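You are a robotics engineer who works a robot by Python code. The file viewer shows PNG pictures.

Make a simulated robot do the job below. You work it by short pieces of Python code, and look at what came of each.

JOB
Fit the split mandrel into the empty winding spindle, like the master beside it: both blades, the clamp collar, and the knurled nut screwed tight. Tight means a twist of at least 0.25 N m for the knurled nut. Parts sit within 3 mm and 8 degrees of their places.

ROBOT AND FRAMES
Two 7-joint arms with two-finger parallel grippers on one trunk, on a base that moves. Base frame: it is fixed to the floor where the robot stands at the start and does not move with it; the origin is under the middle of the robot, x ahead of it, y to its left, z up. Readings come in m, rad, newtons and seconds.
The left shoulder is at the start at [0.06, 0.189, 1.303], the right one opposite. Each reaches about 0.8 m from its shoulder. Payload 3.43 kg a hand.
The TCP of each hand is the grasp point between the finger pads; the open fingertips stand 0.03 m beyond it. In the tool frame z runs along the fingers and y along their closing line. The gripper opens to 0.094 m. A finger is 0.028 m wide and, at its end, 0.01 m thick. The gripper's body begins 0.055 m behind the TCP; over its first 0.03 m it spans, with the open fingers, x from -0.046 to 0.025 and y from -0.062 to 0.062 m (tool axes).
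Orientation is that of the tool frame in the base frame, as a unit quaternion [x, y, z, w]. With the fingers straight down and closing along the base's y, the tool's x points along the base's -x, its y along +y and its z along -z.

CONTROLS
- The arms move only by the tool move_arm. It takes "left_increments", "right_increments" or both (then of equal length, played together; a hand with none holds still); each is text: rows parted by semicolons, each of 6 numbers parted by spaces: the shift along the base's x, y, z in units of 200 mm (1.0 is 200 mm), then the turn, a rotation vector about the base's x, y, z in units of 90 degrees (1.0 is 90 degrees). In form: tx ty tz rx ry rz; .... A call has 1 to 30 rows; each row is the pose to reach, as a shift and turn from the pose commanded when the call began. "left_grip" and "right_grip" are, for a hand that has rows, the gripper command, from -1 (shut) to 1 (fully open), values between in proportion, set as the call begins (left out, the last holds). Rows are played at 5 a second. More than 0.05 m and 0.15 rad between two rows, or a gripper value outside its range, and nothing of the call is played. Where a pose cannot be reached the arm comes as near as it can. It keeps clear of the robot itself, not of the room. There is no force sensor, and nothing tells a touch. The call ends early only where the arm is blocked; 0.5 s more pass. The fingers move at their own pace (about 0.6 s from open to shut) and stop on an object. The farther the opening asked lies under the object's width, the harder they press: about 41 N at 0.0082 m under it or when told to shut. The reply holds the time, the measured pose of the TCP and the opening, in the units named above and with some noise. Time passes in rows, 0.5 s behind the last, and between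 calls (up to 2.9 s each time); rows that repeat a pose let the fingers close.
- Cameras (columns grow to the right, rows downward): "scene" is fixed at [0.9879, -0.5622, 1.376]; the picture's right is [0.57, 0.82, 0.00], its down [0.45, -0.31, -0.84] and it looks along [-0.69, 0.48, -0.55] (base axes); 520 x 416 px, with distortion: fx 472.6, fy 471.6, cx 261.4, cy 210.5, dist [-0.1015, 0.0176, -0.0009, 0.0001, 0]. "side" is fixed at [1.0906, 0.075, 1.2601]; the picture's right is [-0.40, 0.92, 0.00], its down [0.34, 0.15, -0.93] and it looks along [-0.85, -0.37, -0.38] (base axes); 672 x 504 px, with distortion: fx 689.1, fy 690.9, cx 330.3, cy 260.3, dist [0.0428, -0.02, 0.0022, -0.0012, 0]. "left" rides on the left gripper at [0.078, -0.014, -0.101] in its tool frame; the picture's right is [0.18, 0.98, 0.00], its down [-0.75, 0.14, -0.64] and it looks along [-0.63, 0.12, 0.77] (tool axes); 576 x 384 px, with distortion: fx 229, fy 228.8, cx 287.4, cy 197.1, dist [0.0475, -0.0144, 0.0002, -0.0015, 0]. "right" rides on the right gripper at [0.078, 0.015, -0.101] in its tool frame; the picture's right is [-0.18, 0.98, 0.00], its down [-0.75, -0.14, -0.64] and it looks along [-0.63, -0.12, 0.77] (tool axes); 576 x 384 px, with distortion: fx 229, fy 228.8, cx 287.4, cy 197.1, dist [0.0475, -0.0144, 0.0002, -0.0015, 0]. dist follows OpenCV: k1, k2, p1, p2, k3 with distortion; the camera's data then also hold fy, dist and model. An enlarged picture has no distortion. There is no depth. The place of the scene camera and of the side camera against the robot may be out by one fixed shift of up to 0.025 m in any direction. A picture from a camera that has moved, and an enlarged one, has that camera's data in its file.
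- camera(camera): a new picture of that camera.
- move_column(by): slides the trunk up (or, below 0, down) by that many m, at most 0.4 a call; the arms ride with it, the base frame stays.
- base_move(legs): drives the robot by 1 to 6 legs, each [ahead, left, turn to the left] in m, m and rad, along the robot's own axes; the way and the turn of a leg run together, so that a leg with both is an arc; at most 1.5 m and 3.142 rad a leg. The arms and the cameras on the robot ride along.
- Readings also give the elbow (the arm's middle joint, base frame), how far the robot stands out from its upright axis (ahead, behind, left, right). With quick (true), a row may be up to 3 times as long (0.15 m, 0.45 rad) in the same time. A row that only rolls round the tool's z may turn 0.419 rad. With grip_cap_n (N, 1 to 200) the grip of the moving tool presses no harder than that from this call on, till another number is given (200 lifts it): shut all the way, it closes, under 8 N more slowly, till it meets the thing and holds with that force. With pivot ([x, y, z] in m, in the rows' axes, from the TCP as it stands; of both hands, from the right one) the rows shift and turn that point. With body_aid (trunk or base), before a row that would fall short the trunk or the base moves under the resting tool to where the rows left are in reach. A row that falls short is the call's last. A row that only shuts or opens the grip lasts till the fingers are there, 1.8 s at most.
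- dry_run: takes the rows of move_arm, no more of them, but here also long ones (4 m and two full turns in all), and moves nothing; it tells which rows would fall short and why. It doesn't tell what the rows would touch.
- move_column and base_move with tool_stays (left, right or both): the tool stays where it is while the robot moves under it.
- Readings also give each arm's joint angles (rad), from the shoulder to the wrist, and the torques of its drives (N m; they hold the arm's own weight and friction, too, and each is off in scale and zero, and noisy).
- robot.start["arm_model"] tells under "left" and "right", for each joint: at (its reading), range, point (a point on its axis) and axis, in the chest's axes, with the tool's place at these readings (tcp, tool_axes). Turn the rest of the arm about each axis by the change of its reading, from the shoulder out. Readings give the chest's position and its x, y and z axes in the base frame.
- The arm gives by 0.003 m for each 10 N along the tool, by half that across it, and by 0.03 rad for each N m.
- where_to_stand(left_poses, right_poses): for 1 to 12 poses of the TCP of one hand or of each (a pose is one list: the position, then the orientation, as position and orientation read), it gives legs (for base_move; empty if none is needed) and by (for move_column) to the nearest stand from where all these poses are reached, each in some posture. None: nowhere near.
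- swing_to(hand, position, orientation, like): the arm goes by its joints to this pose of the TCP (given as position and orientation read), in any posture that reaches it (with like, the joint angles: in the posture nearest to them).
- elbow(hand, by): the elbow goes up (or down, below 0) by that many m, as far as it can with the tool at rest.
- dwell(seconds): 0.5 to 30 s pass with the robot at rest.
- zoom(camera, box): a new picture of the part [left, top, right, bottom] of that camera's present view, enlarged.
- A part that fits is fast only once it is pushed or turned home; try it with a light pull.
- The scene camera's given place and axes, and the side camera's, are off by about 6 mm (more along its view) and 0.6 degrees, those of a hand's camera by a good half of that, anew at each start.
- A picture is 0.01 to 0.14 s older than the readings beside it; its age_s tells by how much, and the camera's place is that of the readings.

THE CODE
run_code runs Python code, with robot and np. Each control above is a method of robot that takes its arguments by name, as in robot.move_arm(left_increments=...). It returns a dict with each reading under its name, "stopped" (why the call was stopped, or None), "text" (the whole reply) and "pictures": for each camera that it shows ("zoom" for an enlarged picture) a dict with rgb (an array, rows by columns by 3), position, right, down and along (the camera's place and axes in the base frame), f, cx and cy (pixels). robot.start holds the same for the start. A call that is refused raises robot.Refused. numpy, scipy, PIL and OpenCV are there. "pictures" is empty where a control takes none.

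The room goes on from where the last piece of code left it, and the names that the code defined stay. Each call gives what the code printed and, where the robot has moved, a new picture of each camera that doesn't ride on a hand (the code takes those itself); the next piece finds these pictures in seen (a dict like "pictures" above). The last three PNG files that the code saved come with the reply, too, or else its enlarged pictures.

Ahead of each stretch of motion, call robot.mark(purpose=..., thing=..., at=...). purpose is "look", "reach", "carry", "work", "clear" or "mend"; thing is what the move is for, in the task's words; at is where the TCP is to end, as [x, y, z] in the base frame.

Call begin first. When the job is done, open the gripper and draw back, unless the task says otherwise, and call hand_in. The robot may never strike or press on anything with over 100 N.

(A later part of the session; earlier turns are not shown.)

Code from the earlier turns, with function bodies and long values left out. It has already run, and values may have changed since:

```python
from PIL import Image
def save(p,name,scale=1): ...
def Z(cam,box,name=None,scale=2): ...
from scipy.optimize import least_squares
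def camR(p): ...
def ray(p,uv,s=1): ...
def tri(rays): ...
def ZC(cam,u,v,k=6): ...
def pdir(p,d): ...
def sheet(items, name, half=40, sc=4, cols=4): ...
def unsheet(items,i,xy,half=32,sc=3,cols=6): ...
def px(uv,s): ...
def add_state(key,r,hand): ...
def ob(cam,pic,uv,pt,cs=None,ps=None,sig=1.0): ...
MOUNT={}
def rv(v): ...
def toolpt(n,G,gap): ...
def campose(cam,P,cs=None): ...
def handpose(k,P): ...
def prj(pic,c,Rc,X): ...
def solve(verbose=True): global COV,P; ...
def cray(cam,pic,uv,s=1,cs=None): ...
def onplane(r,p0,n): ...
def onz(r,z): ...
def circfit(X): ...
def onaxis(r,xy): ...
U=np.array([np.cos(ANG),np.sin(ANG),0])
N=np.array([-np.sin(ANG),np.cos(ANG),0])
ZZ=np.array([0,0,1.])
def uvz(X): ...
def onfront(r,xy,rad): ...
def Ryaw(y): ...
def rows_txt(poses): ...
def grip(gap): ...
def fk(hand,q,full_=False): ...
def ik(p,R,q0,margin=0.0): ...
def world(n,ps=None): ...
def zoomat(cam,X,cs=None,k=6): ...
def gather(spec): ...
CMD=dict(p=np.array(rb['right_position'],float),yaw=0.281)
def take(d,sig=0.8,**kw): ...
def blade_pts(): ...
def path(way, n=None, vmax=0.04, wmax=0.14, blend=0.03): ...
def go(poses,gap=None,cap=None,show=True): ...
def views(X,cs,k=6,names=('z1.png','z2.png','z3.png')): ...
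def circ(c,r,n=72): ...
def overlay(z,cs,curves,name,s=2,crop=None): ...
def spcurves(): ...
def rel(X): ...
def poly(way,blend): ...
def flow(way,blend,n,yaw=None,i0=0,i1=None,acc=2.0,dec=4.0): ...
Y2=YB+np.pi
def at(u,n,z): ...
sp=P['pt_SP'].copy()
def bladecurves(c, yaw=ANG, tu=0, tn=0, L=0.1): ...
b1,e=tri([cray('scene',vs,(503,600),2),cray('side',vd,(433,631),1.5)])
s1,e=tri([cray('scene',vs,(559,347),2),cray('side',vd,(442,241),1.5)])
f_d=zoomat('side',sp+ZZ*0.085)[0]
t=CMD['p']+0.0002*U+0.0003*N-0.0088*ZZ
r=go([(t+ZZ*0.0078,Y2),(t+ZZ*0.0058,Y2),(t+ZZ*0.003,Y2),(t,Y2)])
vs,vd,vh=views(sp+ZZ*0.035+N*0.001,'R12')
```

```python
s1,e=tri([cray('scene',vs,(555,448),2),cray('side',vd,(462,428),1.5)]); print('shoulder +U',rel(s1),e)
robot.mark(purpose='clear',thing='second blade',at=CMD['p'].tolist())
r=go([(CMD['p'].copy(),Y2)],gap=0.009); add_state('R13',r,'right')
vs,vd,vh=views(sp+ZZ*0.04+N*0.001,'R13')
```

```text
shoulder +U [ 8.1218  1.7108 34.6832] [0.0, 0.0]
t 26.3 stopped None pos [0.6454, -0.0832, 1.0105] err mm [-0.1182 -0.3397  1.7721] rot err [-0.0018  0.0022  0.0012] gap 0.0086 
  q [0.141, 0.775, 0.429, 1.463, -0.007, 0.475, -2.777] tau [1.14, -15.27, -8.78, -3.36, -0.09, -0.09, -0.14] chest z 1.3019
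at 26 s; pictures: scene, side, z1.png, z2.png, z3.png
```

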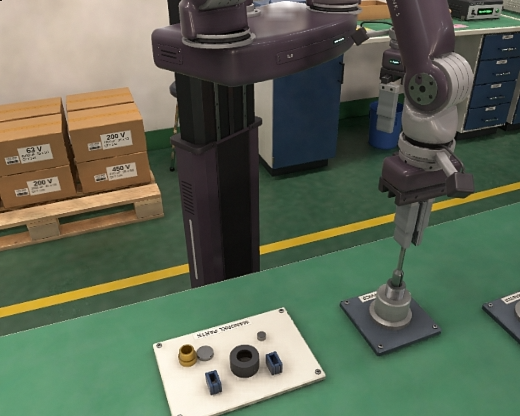

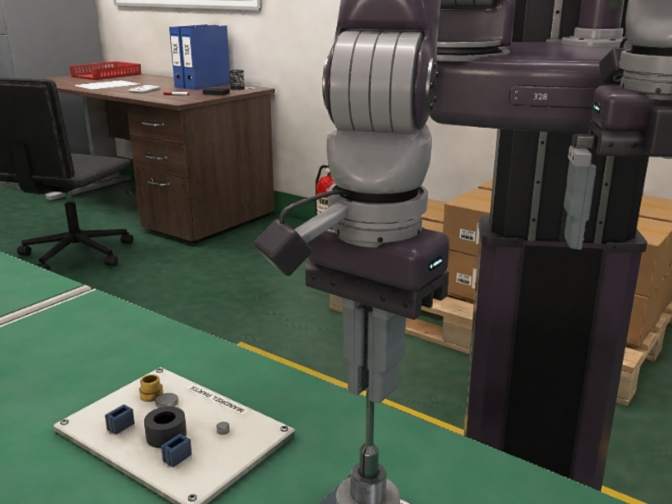

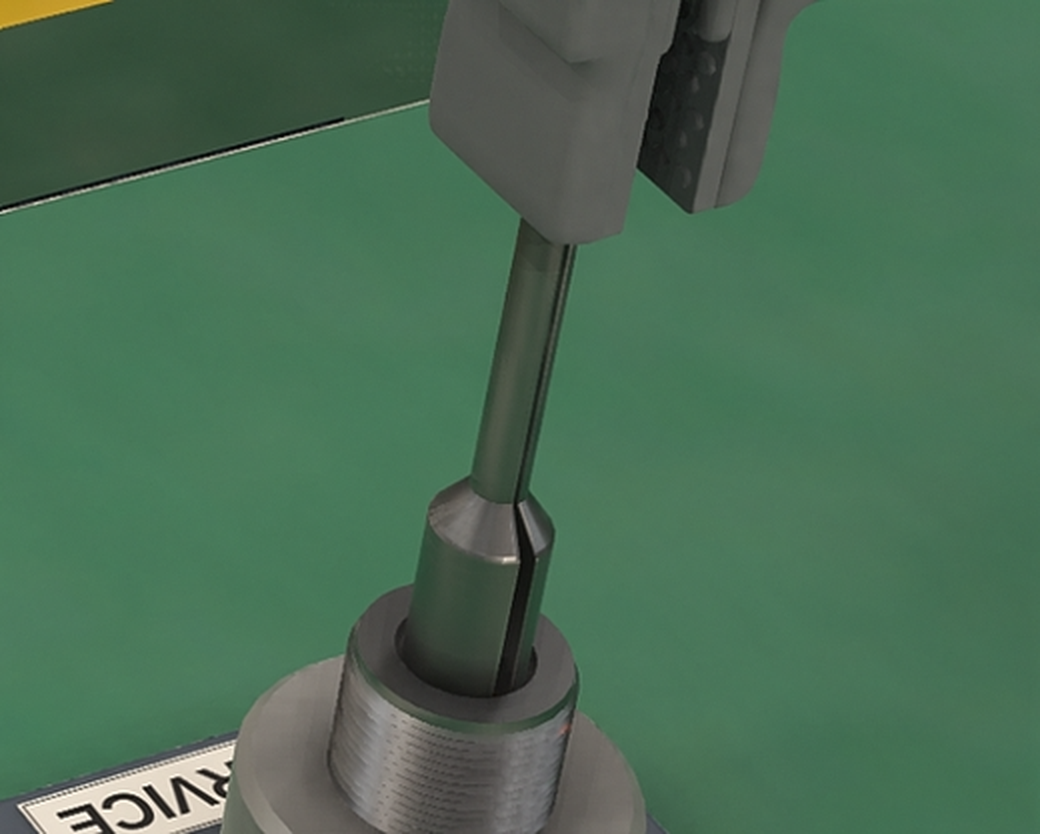

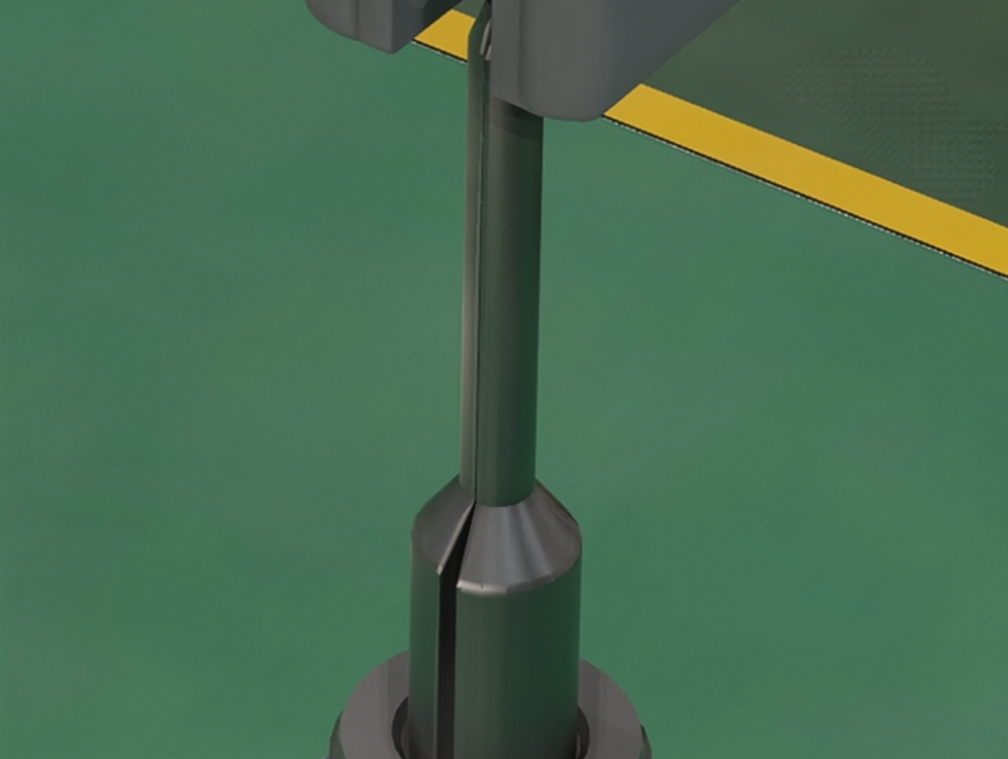

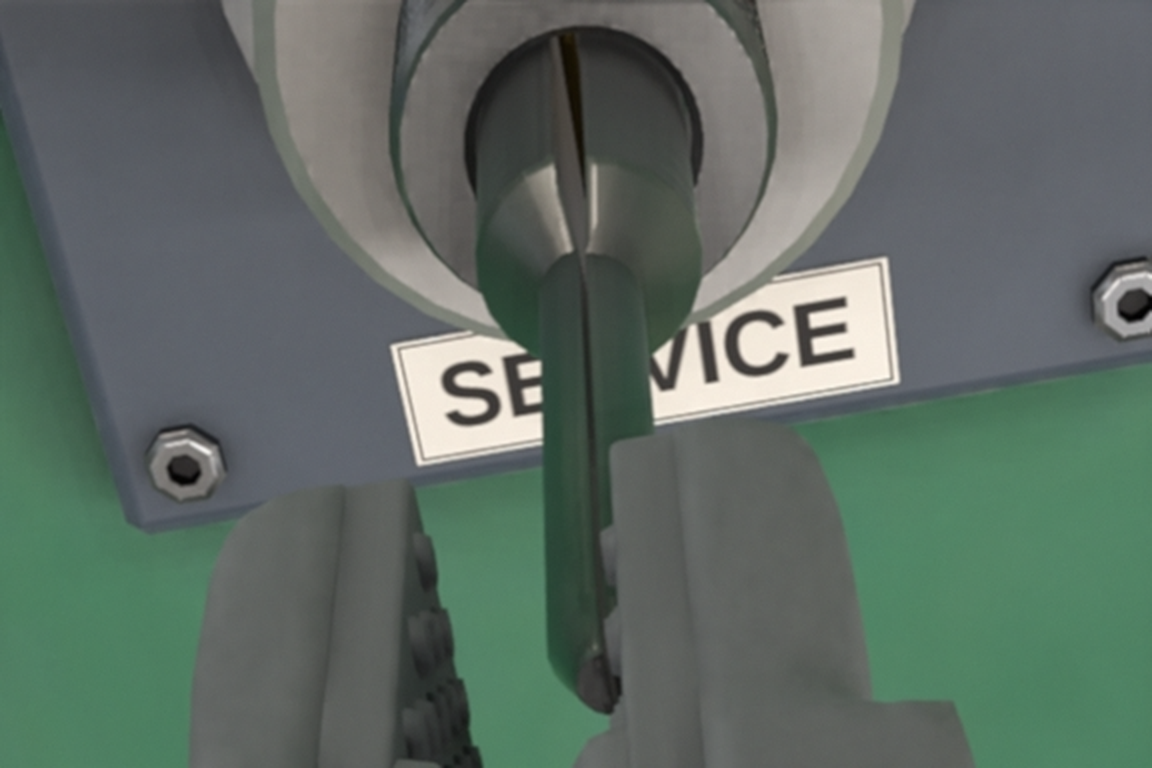

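```python
s2,e=tri([cray('scene',vs,(535,558),2),cray('side',vd,(458,584),1.5)]); print('shoulder2',rel(s2),e)
col=P['pt_COL'].copy(); print(col)
c0=CMD['p'].copy(); YC=np.radians(122)
gC=np.array([col[0]+0.0005,col[1],0.8705])
ps_=flow([c0+ZZ*0.02+np.array([-0.004,-0.012,0]),gC+ZZ*0.075,gC],[0.012,0.04],14,yaw=YC,i0=1,i1=10,dec=4)
for q in ps_: print(q[0],round(q[1],2))
print(robot.dry_run(right_increments=rows_txt(ps_))['text'])
```

```text
shoulder2 [ 7.7082  1.2004 22.0113] [0.0001, 0.0001]
[ 0.5369 -0.3961  0.8516]
max step 0.03636641662675714 0.0988292688941792
[ 0.643  -0.0904  1.0209] 2.92
[ 0.6331 -0.1192  1.022 ] 2.87
[ 0.6216 -0.1525  1.0128] 2.77
[ 0.6101 -0.1857  1.0036] 2.67
[ 0.5986 -0.219   0.9944] 2.57
[ 0.5871 -0.2522  0.9853] 2.48
[ 0.5757 -0.2855  0.9761] 2.38
[ 0.5642 -0.3187  0.9669] 2.28
[ 0.5527 -0.352   0.9577] 2.18
[ 0.5419 -0.383   0.9431] 2.13
[ 0.5375 -0.3959  0.9141] 2.13
[ 0.5374 -0.3961  0.8905] 2.13
[ 0.5374 -0.3961  0.876 ] 2.13
[ 0.5374 -0.3961  0.8705] 2.13
every row is in reach
at 26 s; pictures: scene, side
```

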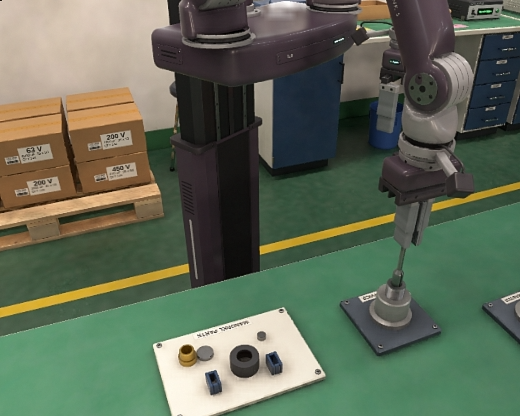

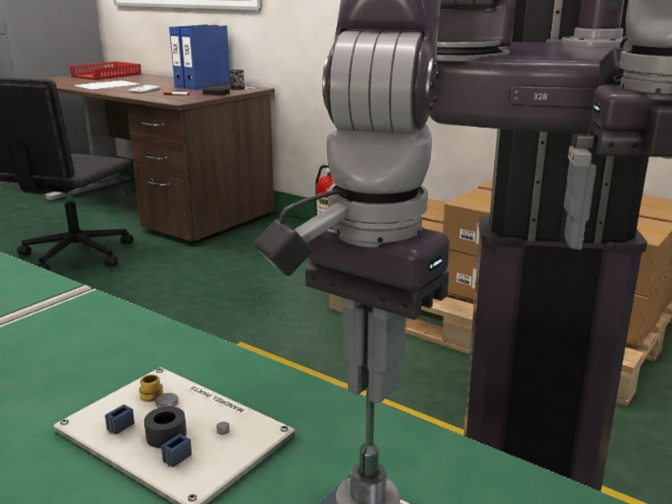

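```python
ps_=flow([c0+ZZ*0.028,gC+ZZ*0.075,gC],[0.014,0.04],14,yaw=YC,i0=1,i1=10,acc=2.5,dec=4)
robot.mark(purpose='reach',thing='clamp collar',at=gC.tolist())
r=go(ps_,gap=0.04); add_state('R14',r,'right')
vs,vd,vh=views(col-ZZ*0.005,'R14')
```

```text
max step 0.038546499196001345 0.0988292688941792
t 29.5 stopped None pos [0.5379, -0.3972, 0.872] err mm [ 0.4803 -1.0548  1.5   ] rot err [ 0.0012  0.0062 -0.0054] gap 0.0395 
  q [0.956, 1.127, 0.485, 1.262, -0.014, 0.271, -2.789] tau [0.67, -16.51, -7.24, -1.98, -0.15, -0.1, -0.17] chest z 1.3034
at 30 s; pictures: scene, side, z1.png, z2.png, z3.png
```

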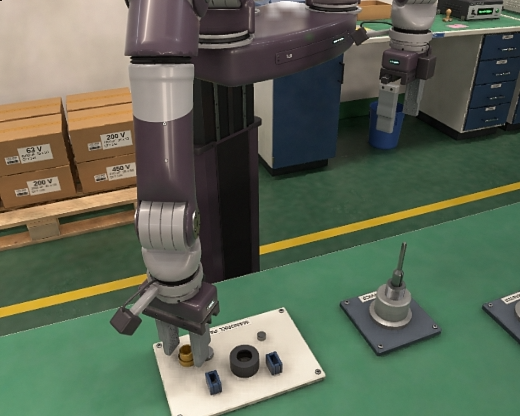

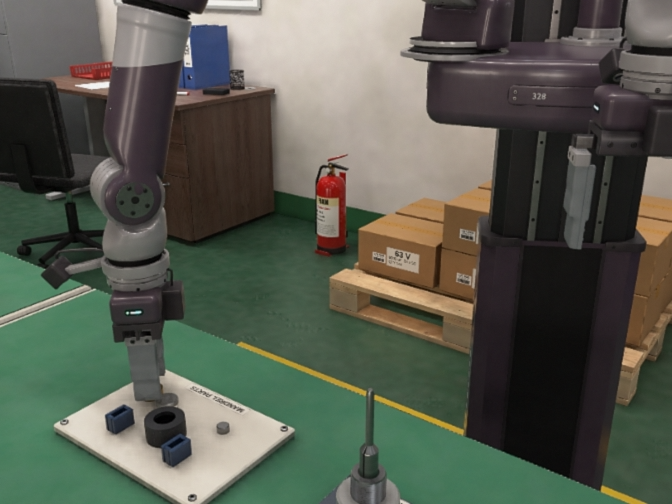

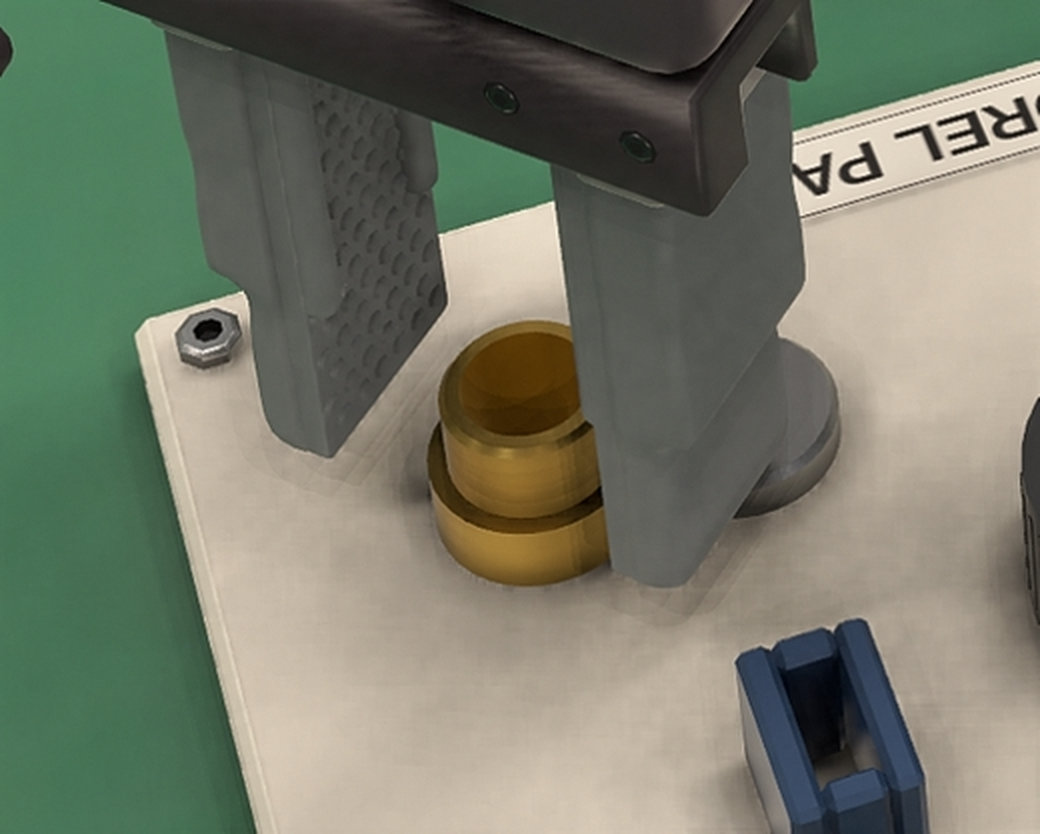

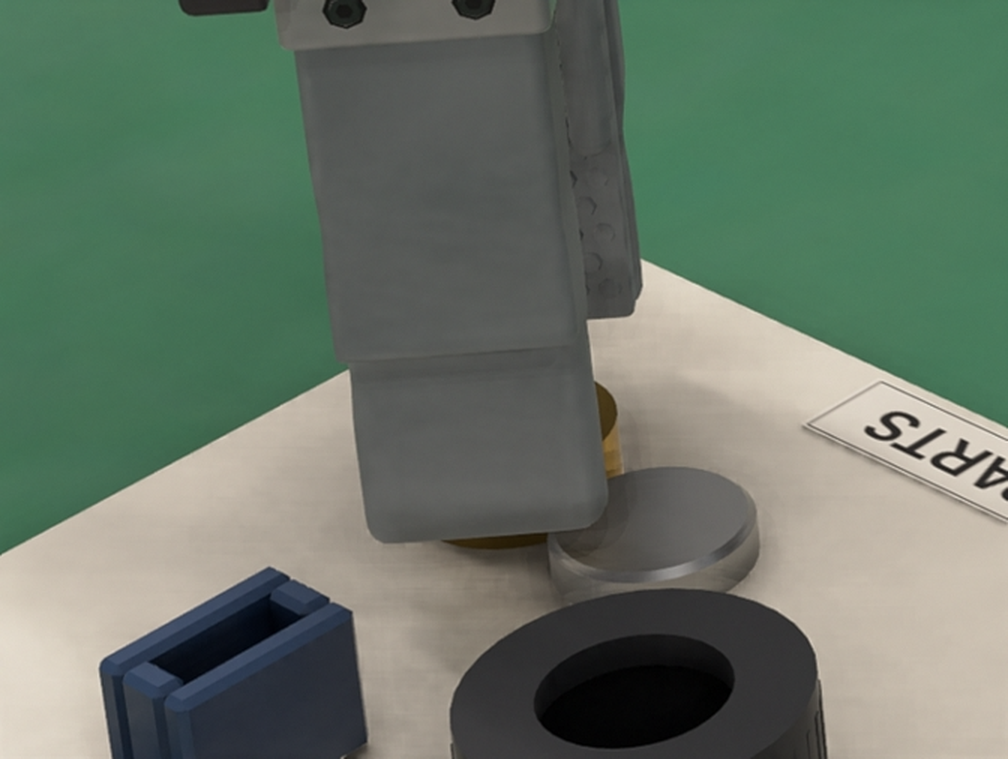

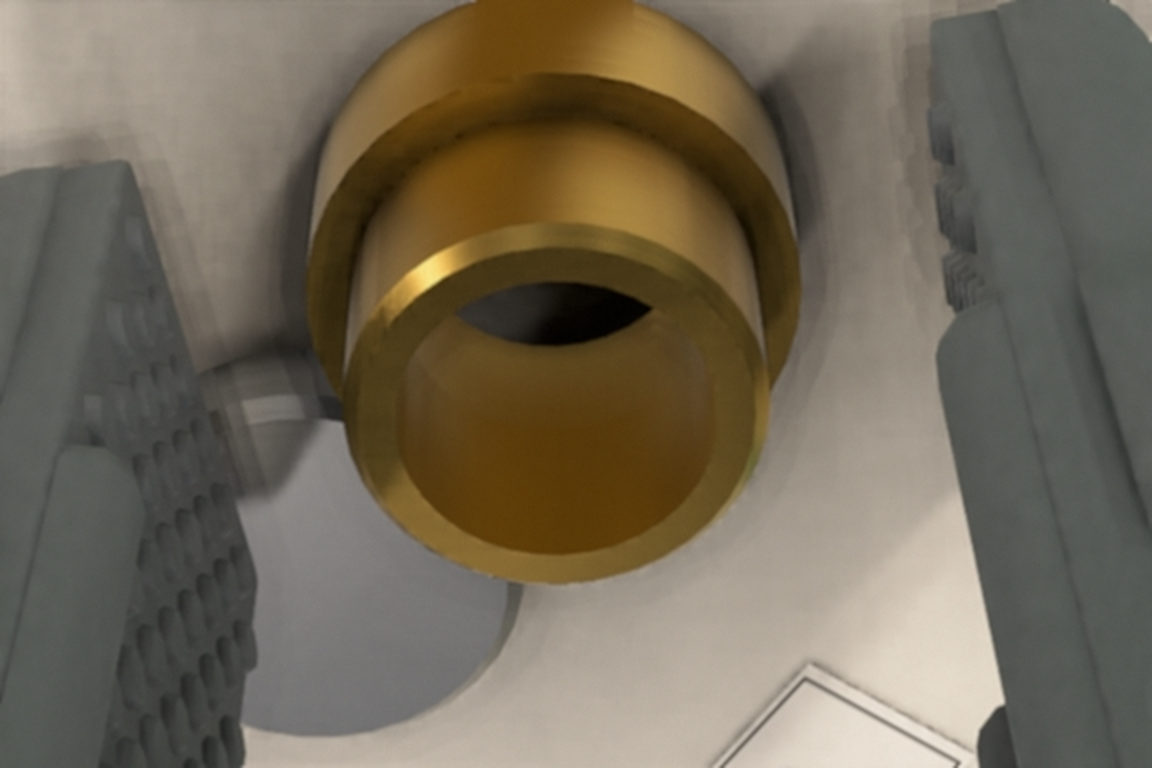

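```python
def tool_ray(z,uv,s):
    u,v=px(uv,s); t,Rm=MOUNT['right']; d=P['right']; Rc=Rm@rv(d[3:]).T
    w=Rc.T@np.array([(u-z['cx'])/z['f'],(v-z['cy'])/z['f'],1]); return t+d[:3],w/np.linalg.norm(w)
def ring_in_tool(z,pts,s,rad):
    def f(x):
        X=np.array([onz(tool_ray(z,u,s),x[2]) for u in pts]); return np.linalg.norm(X[:,:2]-x[:2],axis=1)-rad
    q=least_squares(f,[0,0,0.02],x_scale=0.001); return q.x*1000,q.fun*1000
print(ring_in_tool(vh,[(402,425),(714,412),(556,282),(558,553)],2,0.00835))
fa,e=tri([cray('scene',vs,(447,303),2),cray('side',vd,(635,316),1.5)]); print('finger corner',fa,e)
Rt=Ryaw(YC); tcp=fa-Rt@toolpt('F-+',P['G'],0.0395); print('tcp',tcp,tcp-CMD['p'],'collar in tool',Rt.T@(col-tcp)*1000)
```

```text
(array([-2.549 , -1.0182, 23.8325]), array([-0.1119, -0.111 ,  0.112 ,  0.1051]))
finger corner [ 0.5109 -0.3957  0.8414] [0.0001, 0.0001]
tcp [ 0.5355 -0.3962  0.8713] [-0.0019 -0.0001  0.0008] collar in tool [ 0.6858 -1.2713 19.6158]
at 30 s; pictures: none, as the robot has not moved
```

```python
r=go([(CMD['p'].copy(),YC)],gap=0.0,cap=25); add_state('R15',r,'right')
vs,vd,vh=views(col-ZZ*0.005,'R15',names=('z1.png','x.png','z3.png'))
import os; os.remove('x.png')
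```

```text
t 30.7 stopped None pos [0.5381, -0.3967, 0.8716] err mm [ 0.6803 -0.5548  1.1   ] rot err [-0.0016  0.0054 -0.0054] gap 0.0208 
  q [0.956, 1.127, 0.485, 1.26, -0.014, 0.269, -2.787] tau [0.85, -16.21, -7.46, -2.34, -0.14, -0.09, -0.14] chest z 1.3034
at 31 s; pictures: scene, side, z1.png, z3.png
```

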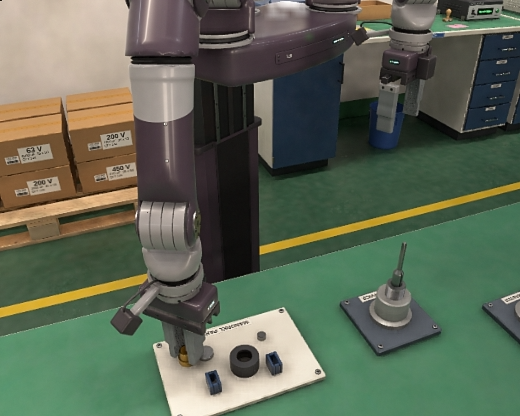

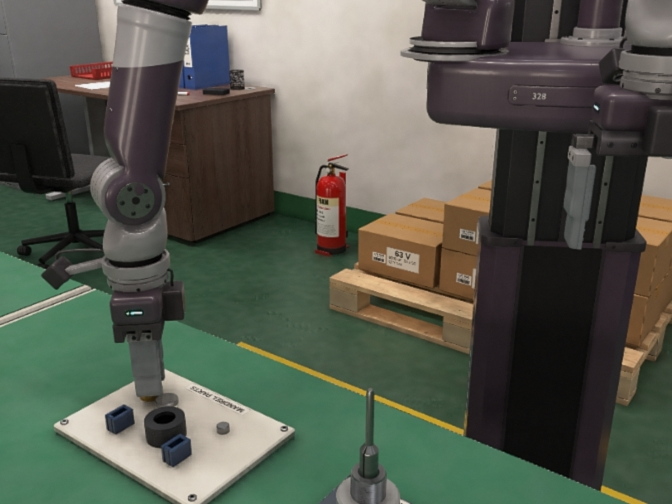

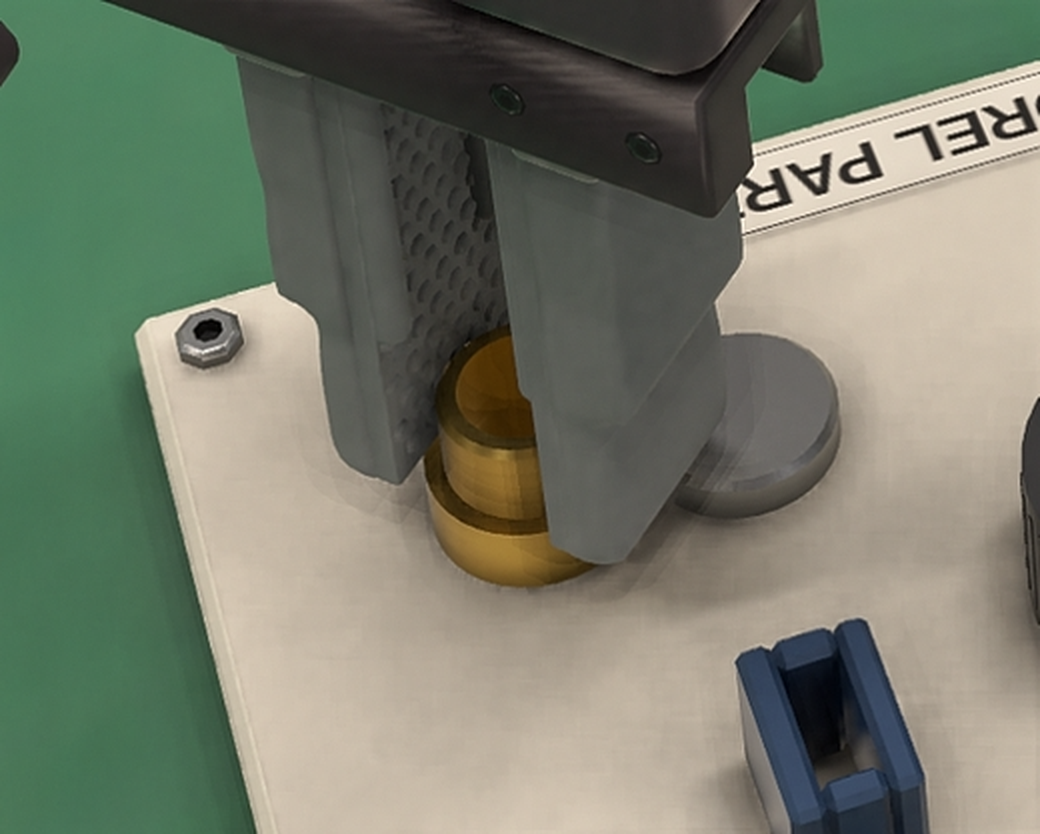

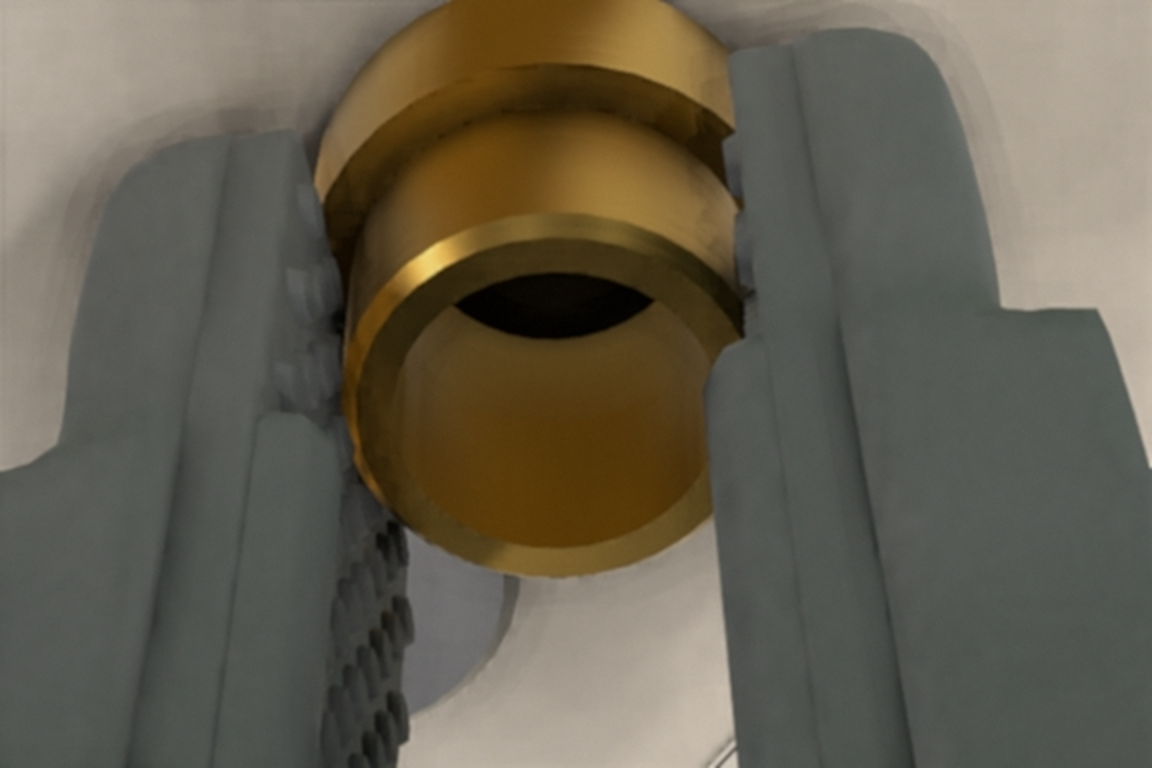

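```python
c0=CMD['p'].copy(); YP=np.radians(160)
t=at(0,0,0.9784+0.005+0.0412)
ps_=flow([c0+ZZ*0.07,at(-0.01,-0.10,1.045),at(0,0,1.045),t],[0.04,0.05,0.016],15,yaw=YP,i0=2,i1=12,acc=2.5,dec=4.5)
for q in ps_: print(rel(q[0]-ZZ*0.0412).round(0),round(q[1],2))
robot.mark(purpose='carry',thing='clamp collar',at=t.tolist())
r=go(ps_); add_state('R16',r,'right')
vs,vd,vh=views(sp+ZZ*0.08,'R16')
```

```text
max step 0.03590021240344009 0.07369167952864952
[ -34. -326.  -59.] 2.13
[ -34. -326.  -33.] 2.13
[ -33. -314.   -0.] 2.17
[ -30. -284.   19.] 2.24
[ -26. -252.   34.] 2.31
[ -23. -219.   49.] 2.39
[ -19. -187.   64.] 2.46
[ -16. -154.   79.] 2.53
[ -12. -121.   93.] 2.61
[ -9. -87. 101.] 2.68
[ -5. -51. 104.] 2.76
[ -2. -23. 104.] 2.79
[ -0.  -3. 101.] 2.79
[ 0.  0. 89.] 2.79
[ 0.  0. 84.] 2.79
t 34.2 stopped None pos [0.6421, -0.0836, 1.0274] err mm [-0.5919  1.6226  2.8   ] rot err [-0.0023 -0.0016 -0.0006] gap 0.0208 
  q [0.145, 0.723, 0.438, 1.489, -0.007, 0.49, -2.651] tau [0.43, -15.02, -9.03, -3.54, -0.16, 0.04, -0.14] chest z 1.3035
at 34 s; pictures: scene, side, z1.png, z2.png, z3.png
```

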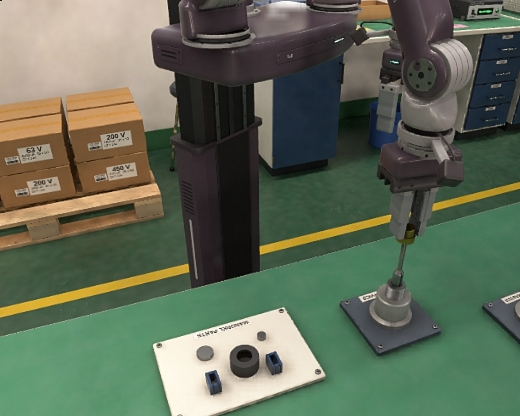

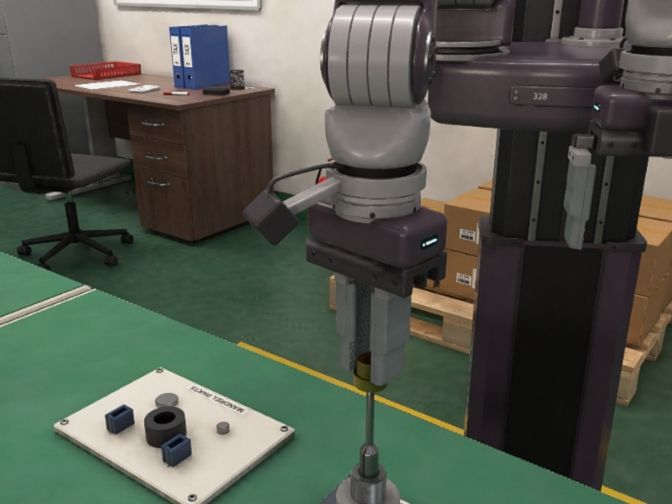

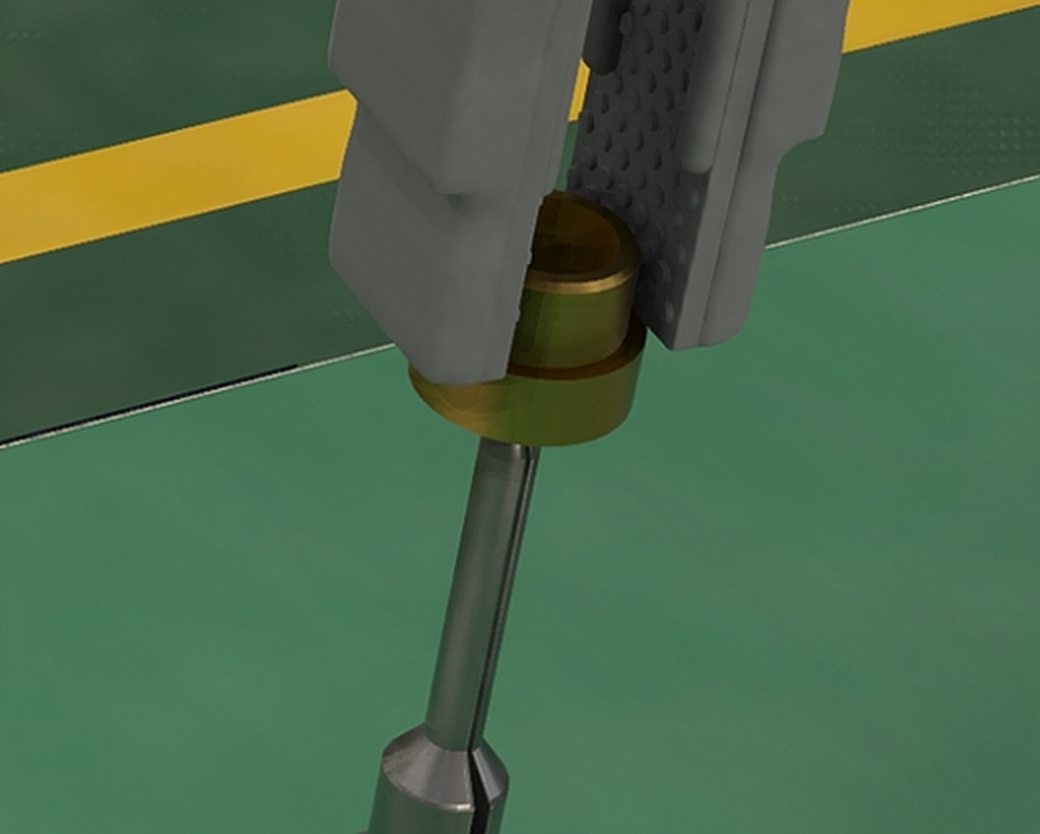

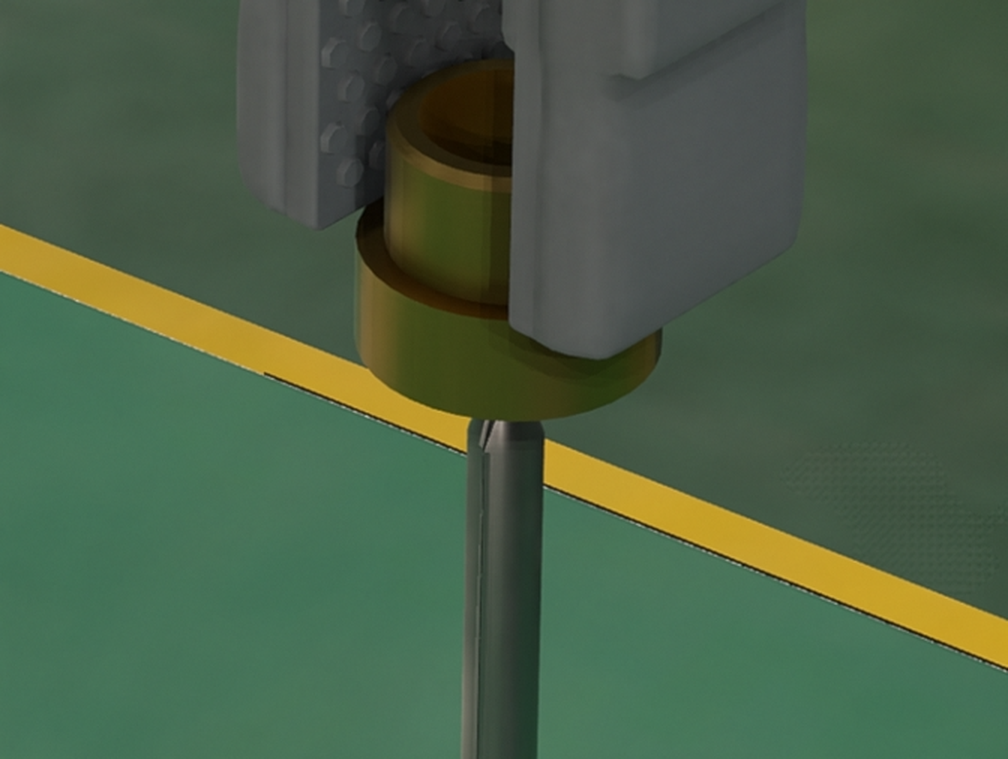

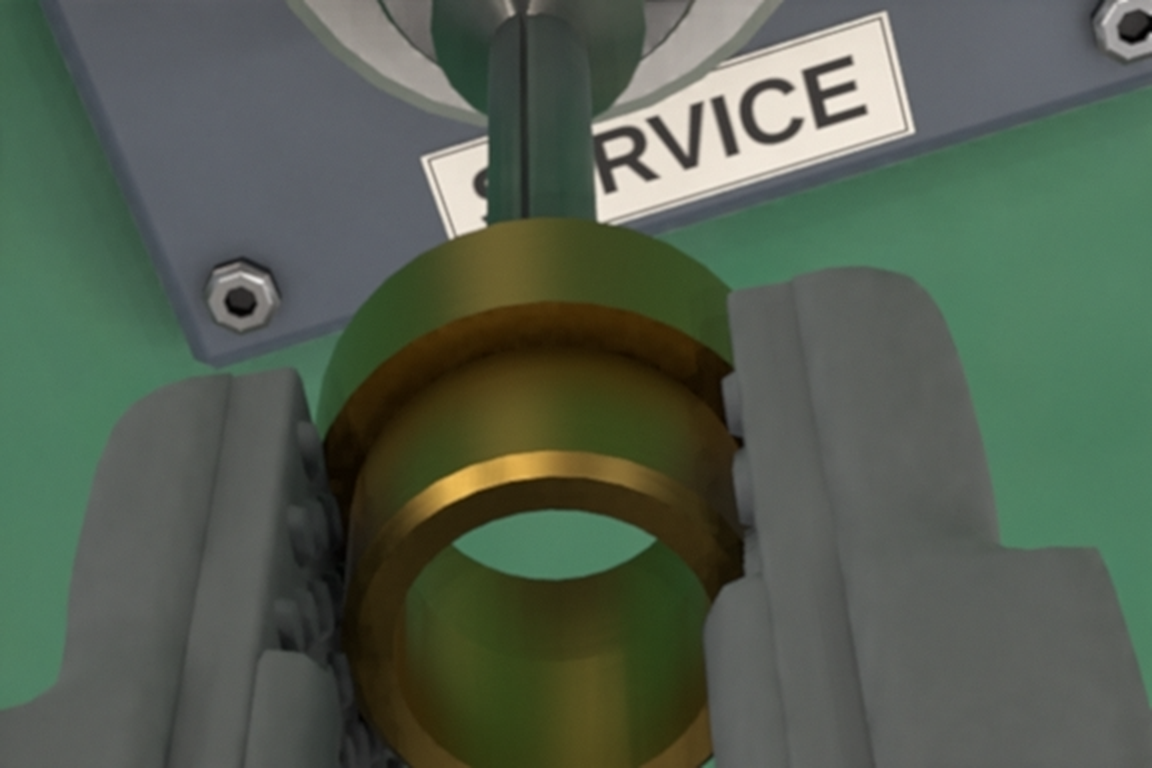

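```python
def ring_fit(sets,rad,x0):
    def f(x):
        out=[]
        for cam,z,pts,s,cs in sets:
            c,Rc=campose(cam,P,cs); C=(prj(z,c,Rc,circ(x[:3],rad if rad else x[3],720))+0.5)*s-0.5
            for u in pts:
                i=np.argmin(np.linalg.norm(C-u,axis=1)); t=C[(i+1)%719]-C[i-1 if i else 718]; t/=np.linalg.norm(t); out.append(float(t[0]*(u[1]-C[i][1])-t[1]*(u[0]-C[i][0])))
        return out
    q=least_squares(f,x0,x_scale=0.001); return q.x,np.round(q.fun,1)
x,e=ring_fit([('scene',vs,[(410,380),(440,416),(490,438),(555,446),(600,437),(629,412)],2,None),('side',vd,[(356,340),(375,378),(420,404),(510,421),(590,410),(645,381),(661,345)],1.5,None)],0.0135,sp+ZZ*0.085)
print(rel(x),e)
cur=[(circ(x,0.0135),(255,255,0)),(circ(x+ZZ*0.01,0.0135),(255,255,0)),(circ(x+ZZ*0.021,0.011),(255,255,0)),(np.array([sp,sp+ZZ*0.079]),(255,0,0))]
a=overlay(vs,None,cur,None,3,crop=(520,200,1020,900)); b=overlay(vd,None,cur,None,1.5,crop=(300,0,700,700))
im=Image.new('RGB',(900,700)); im.paste(a,(0,0)); im.paste(b,(500,0)); im.save('s.png')
```

```text
[-0.5022 -0.0771 84.626 ] [-0.5  0.6 -0.4 -0.4 -0.  -0.2 -1.5  1.1  0.  -0.2 -0.6  0.7 -1.3]
at 34 s; pictures: s.png
```

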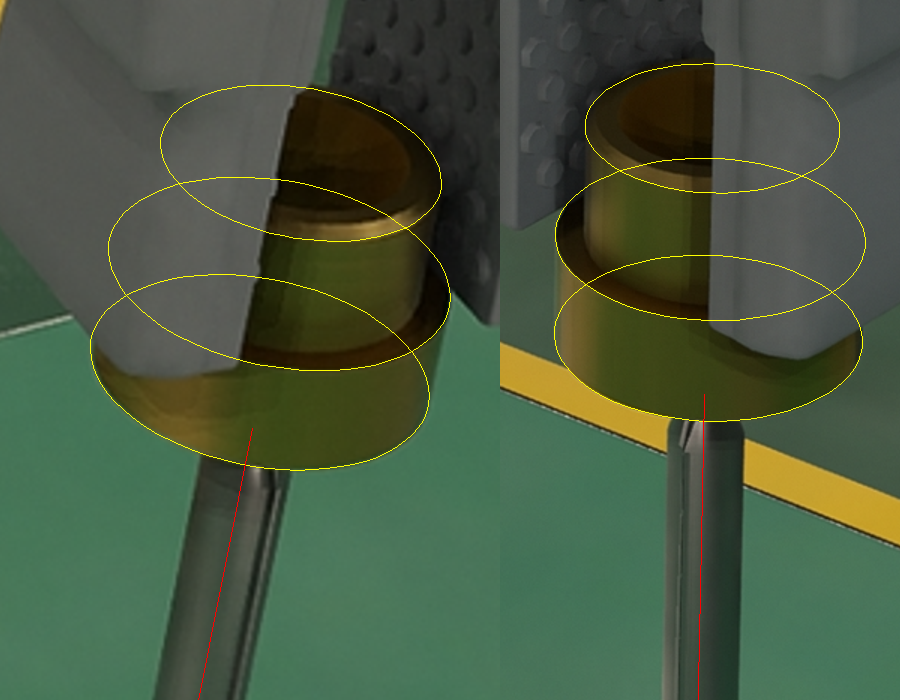

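```python
t=CMD['p']+0.0004*U-0.059*ZZ
robot.mark(purpose='carry',thing='clamp collar',at=(t-ZZ*0.026).tolist())
r=go(flow([t],[],5,acc=1.5,dec=2.5)); add_state('R17',r,'right')
vs,vd,vh=views(sp+ZZ*0.028,'R17')
```

```text
max step 0.01728555349119802 0.0
t 35.6 stopped None pos [0.6424, -0.085, 0.9674] err mm [-0.6821  0.3105  1.8   ] rot err [-0.0023 -0.0016 -0.0006] gap 0.0208 
  q [0.145, 0.871, 0.466, 1.398, -0.009, 0.403, -2.649] tau [0.92, -16.24, -8.6, -2.87, 0.01, 0.05, -0.2] chest z 1.3035
at 36 s; pictures: scene, side, z1.png, z2.png, z3.png
```

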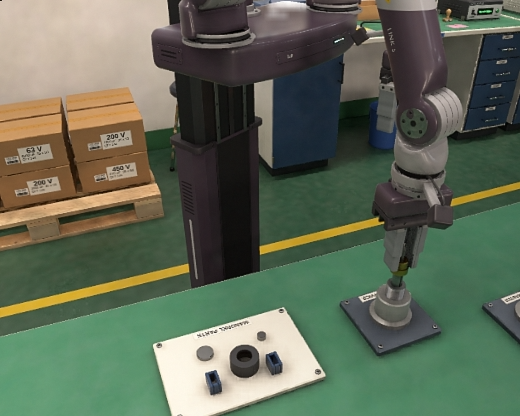

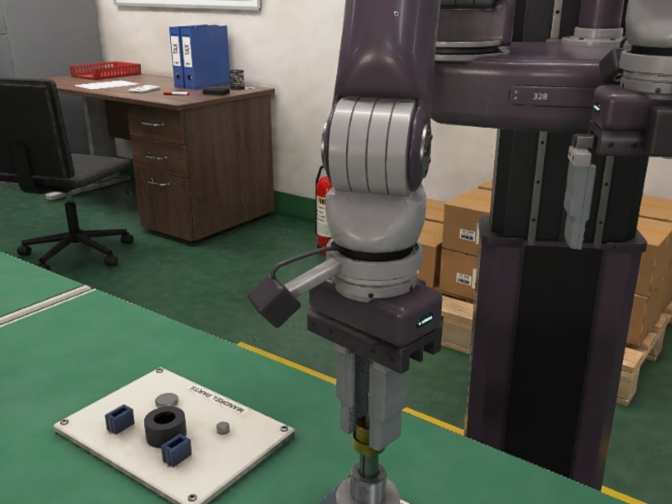

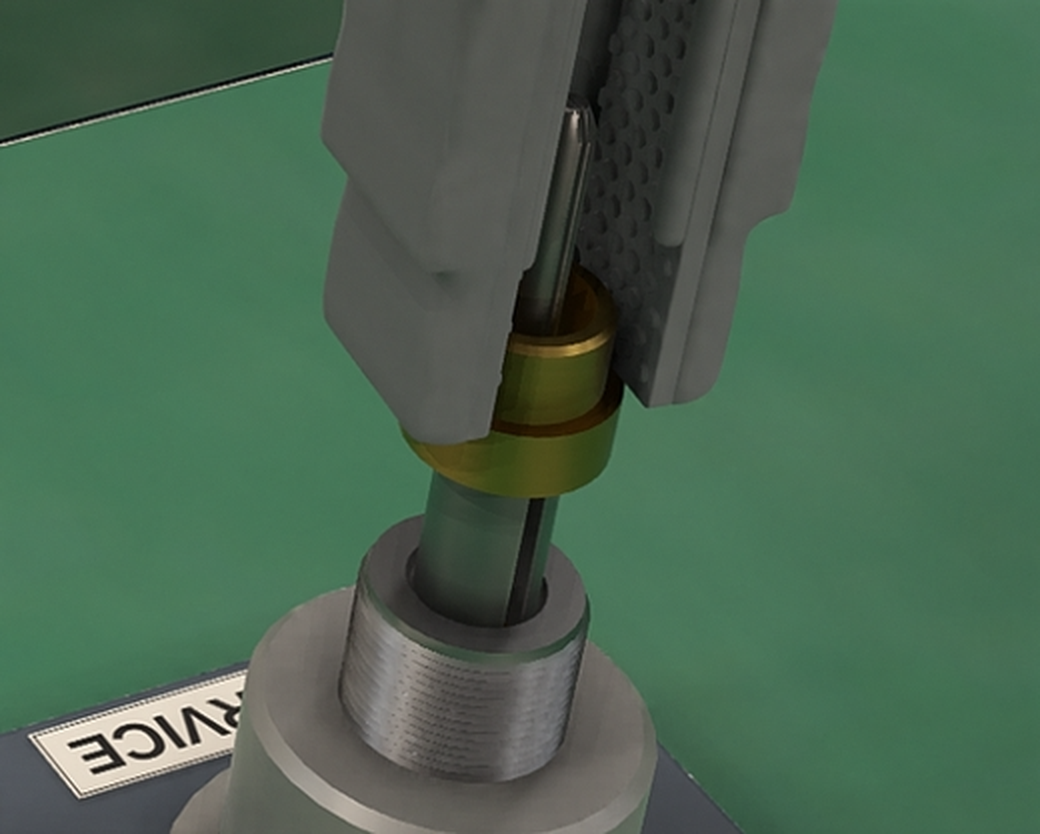

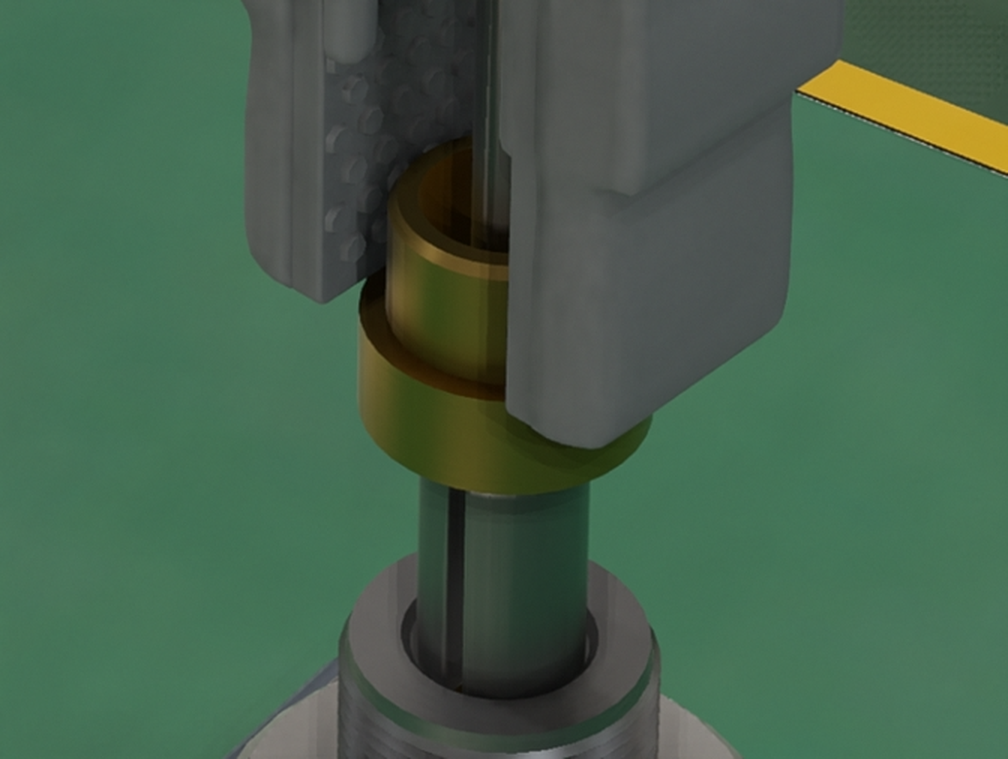

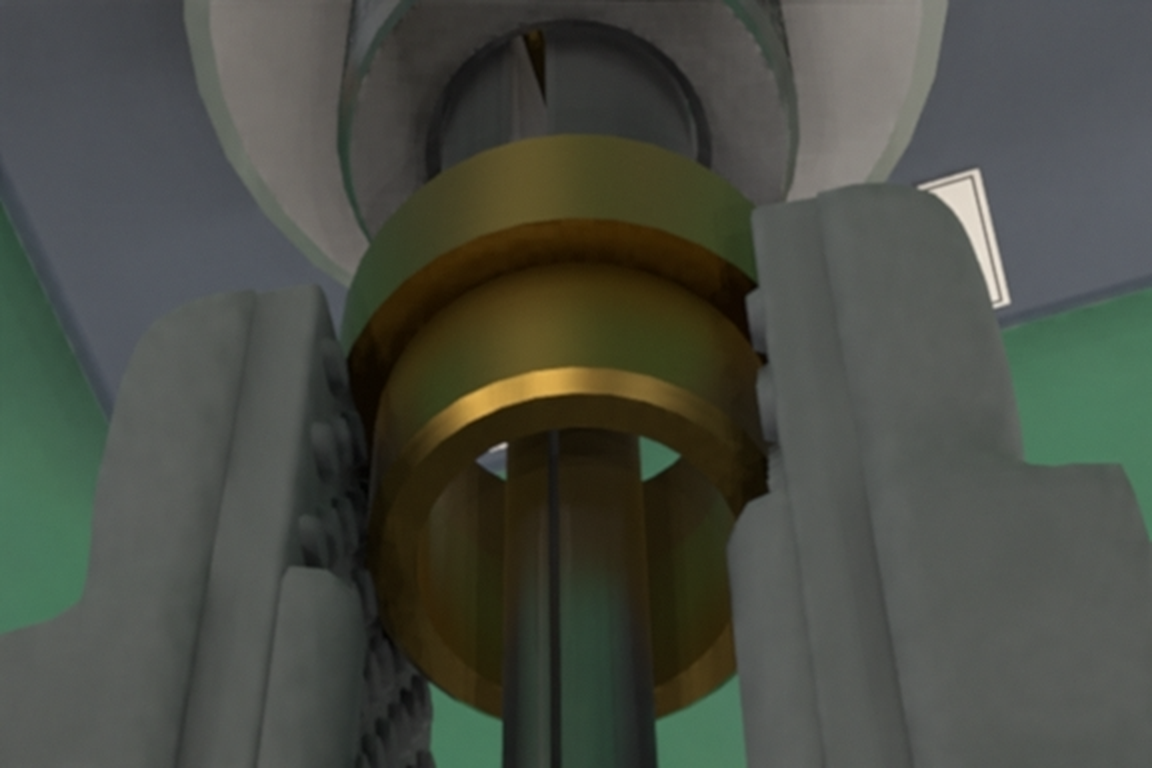

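```python
x,e=ring_fit([('scene',vs,[(402,432),(430,467),(480,490),(535,498),(580,490),(609,465)],2,None),('side',vd,[(359,400),(375,440),(420,476),(505,495),(588,481),(635,452),(652,420)],1.5,None)],0.0135,sp+ZZ*0.025)
d=rel(x); print(d,e)
assert np.hypot(d[0],d[1])<1.0
t=CMD['p']-U*d[0]/1000-N*d[1]/1000-0.012*ZZ
r=go([(t+ZZ*0.0095,YP),(t+ZZ*0.0065,YP),(t+ZZ*0.003,YP),(t,YP)]); add_state('R18',r,'right')
vs,vd,vh=views(sp+ZZ*0.028,'R18')
```

```text
[-0.2997 -0.0158 25.9958] [ 0.1  1.1 -0.2  0.3  1.5  0.9 -1.4 -1.6  0.5  0.  -1.  -0.1 -1. ]
t 36.8 stopped None pos [0.644, -0.085, 0.9557] err mm [0.6221 0.361  2.1   ] rot err [-0.0039  0.0007 -0.0006] gap 0.0208 
  q [0.147, 0.908, 0.466, 1.372, -0.009, 0.394, -2.649] tau [1.11, -16.44, -8.41, -2.96, -0.05, -0.08, -0.17] chest z 1.3035
at 37 s; pictures: scene, side, z1.png, z2.png, z3.png
```

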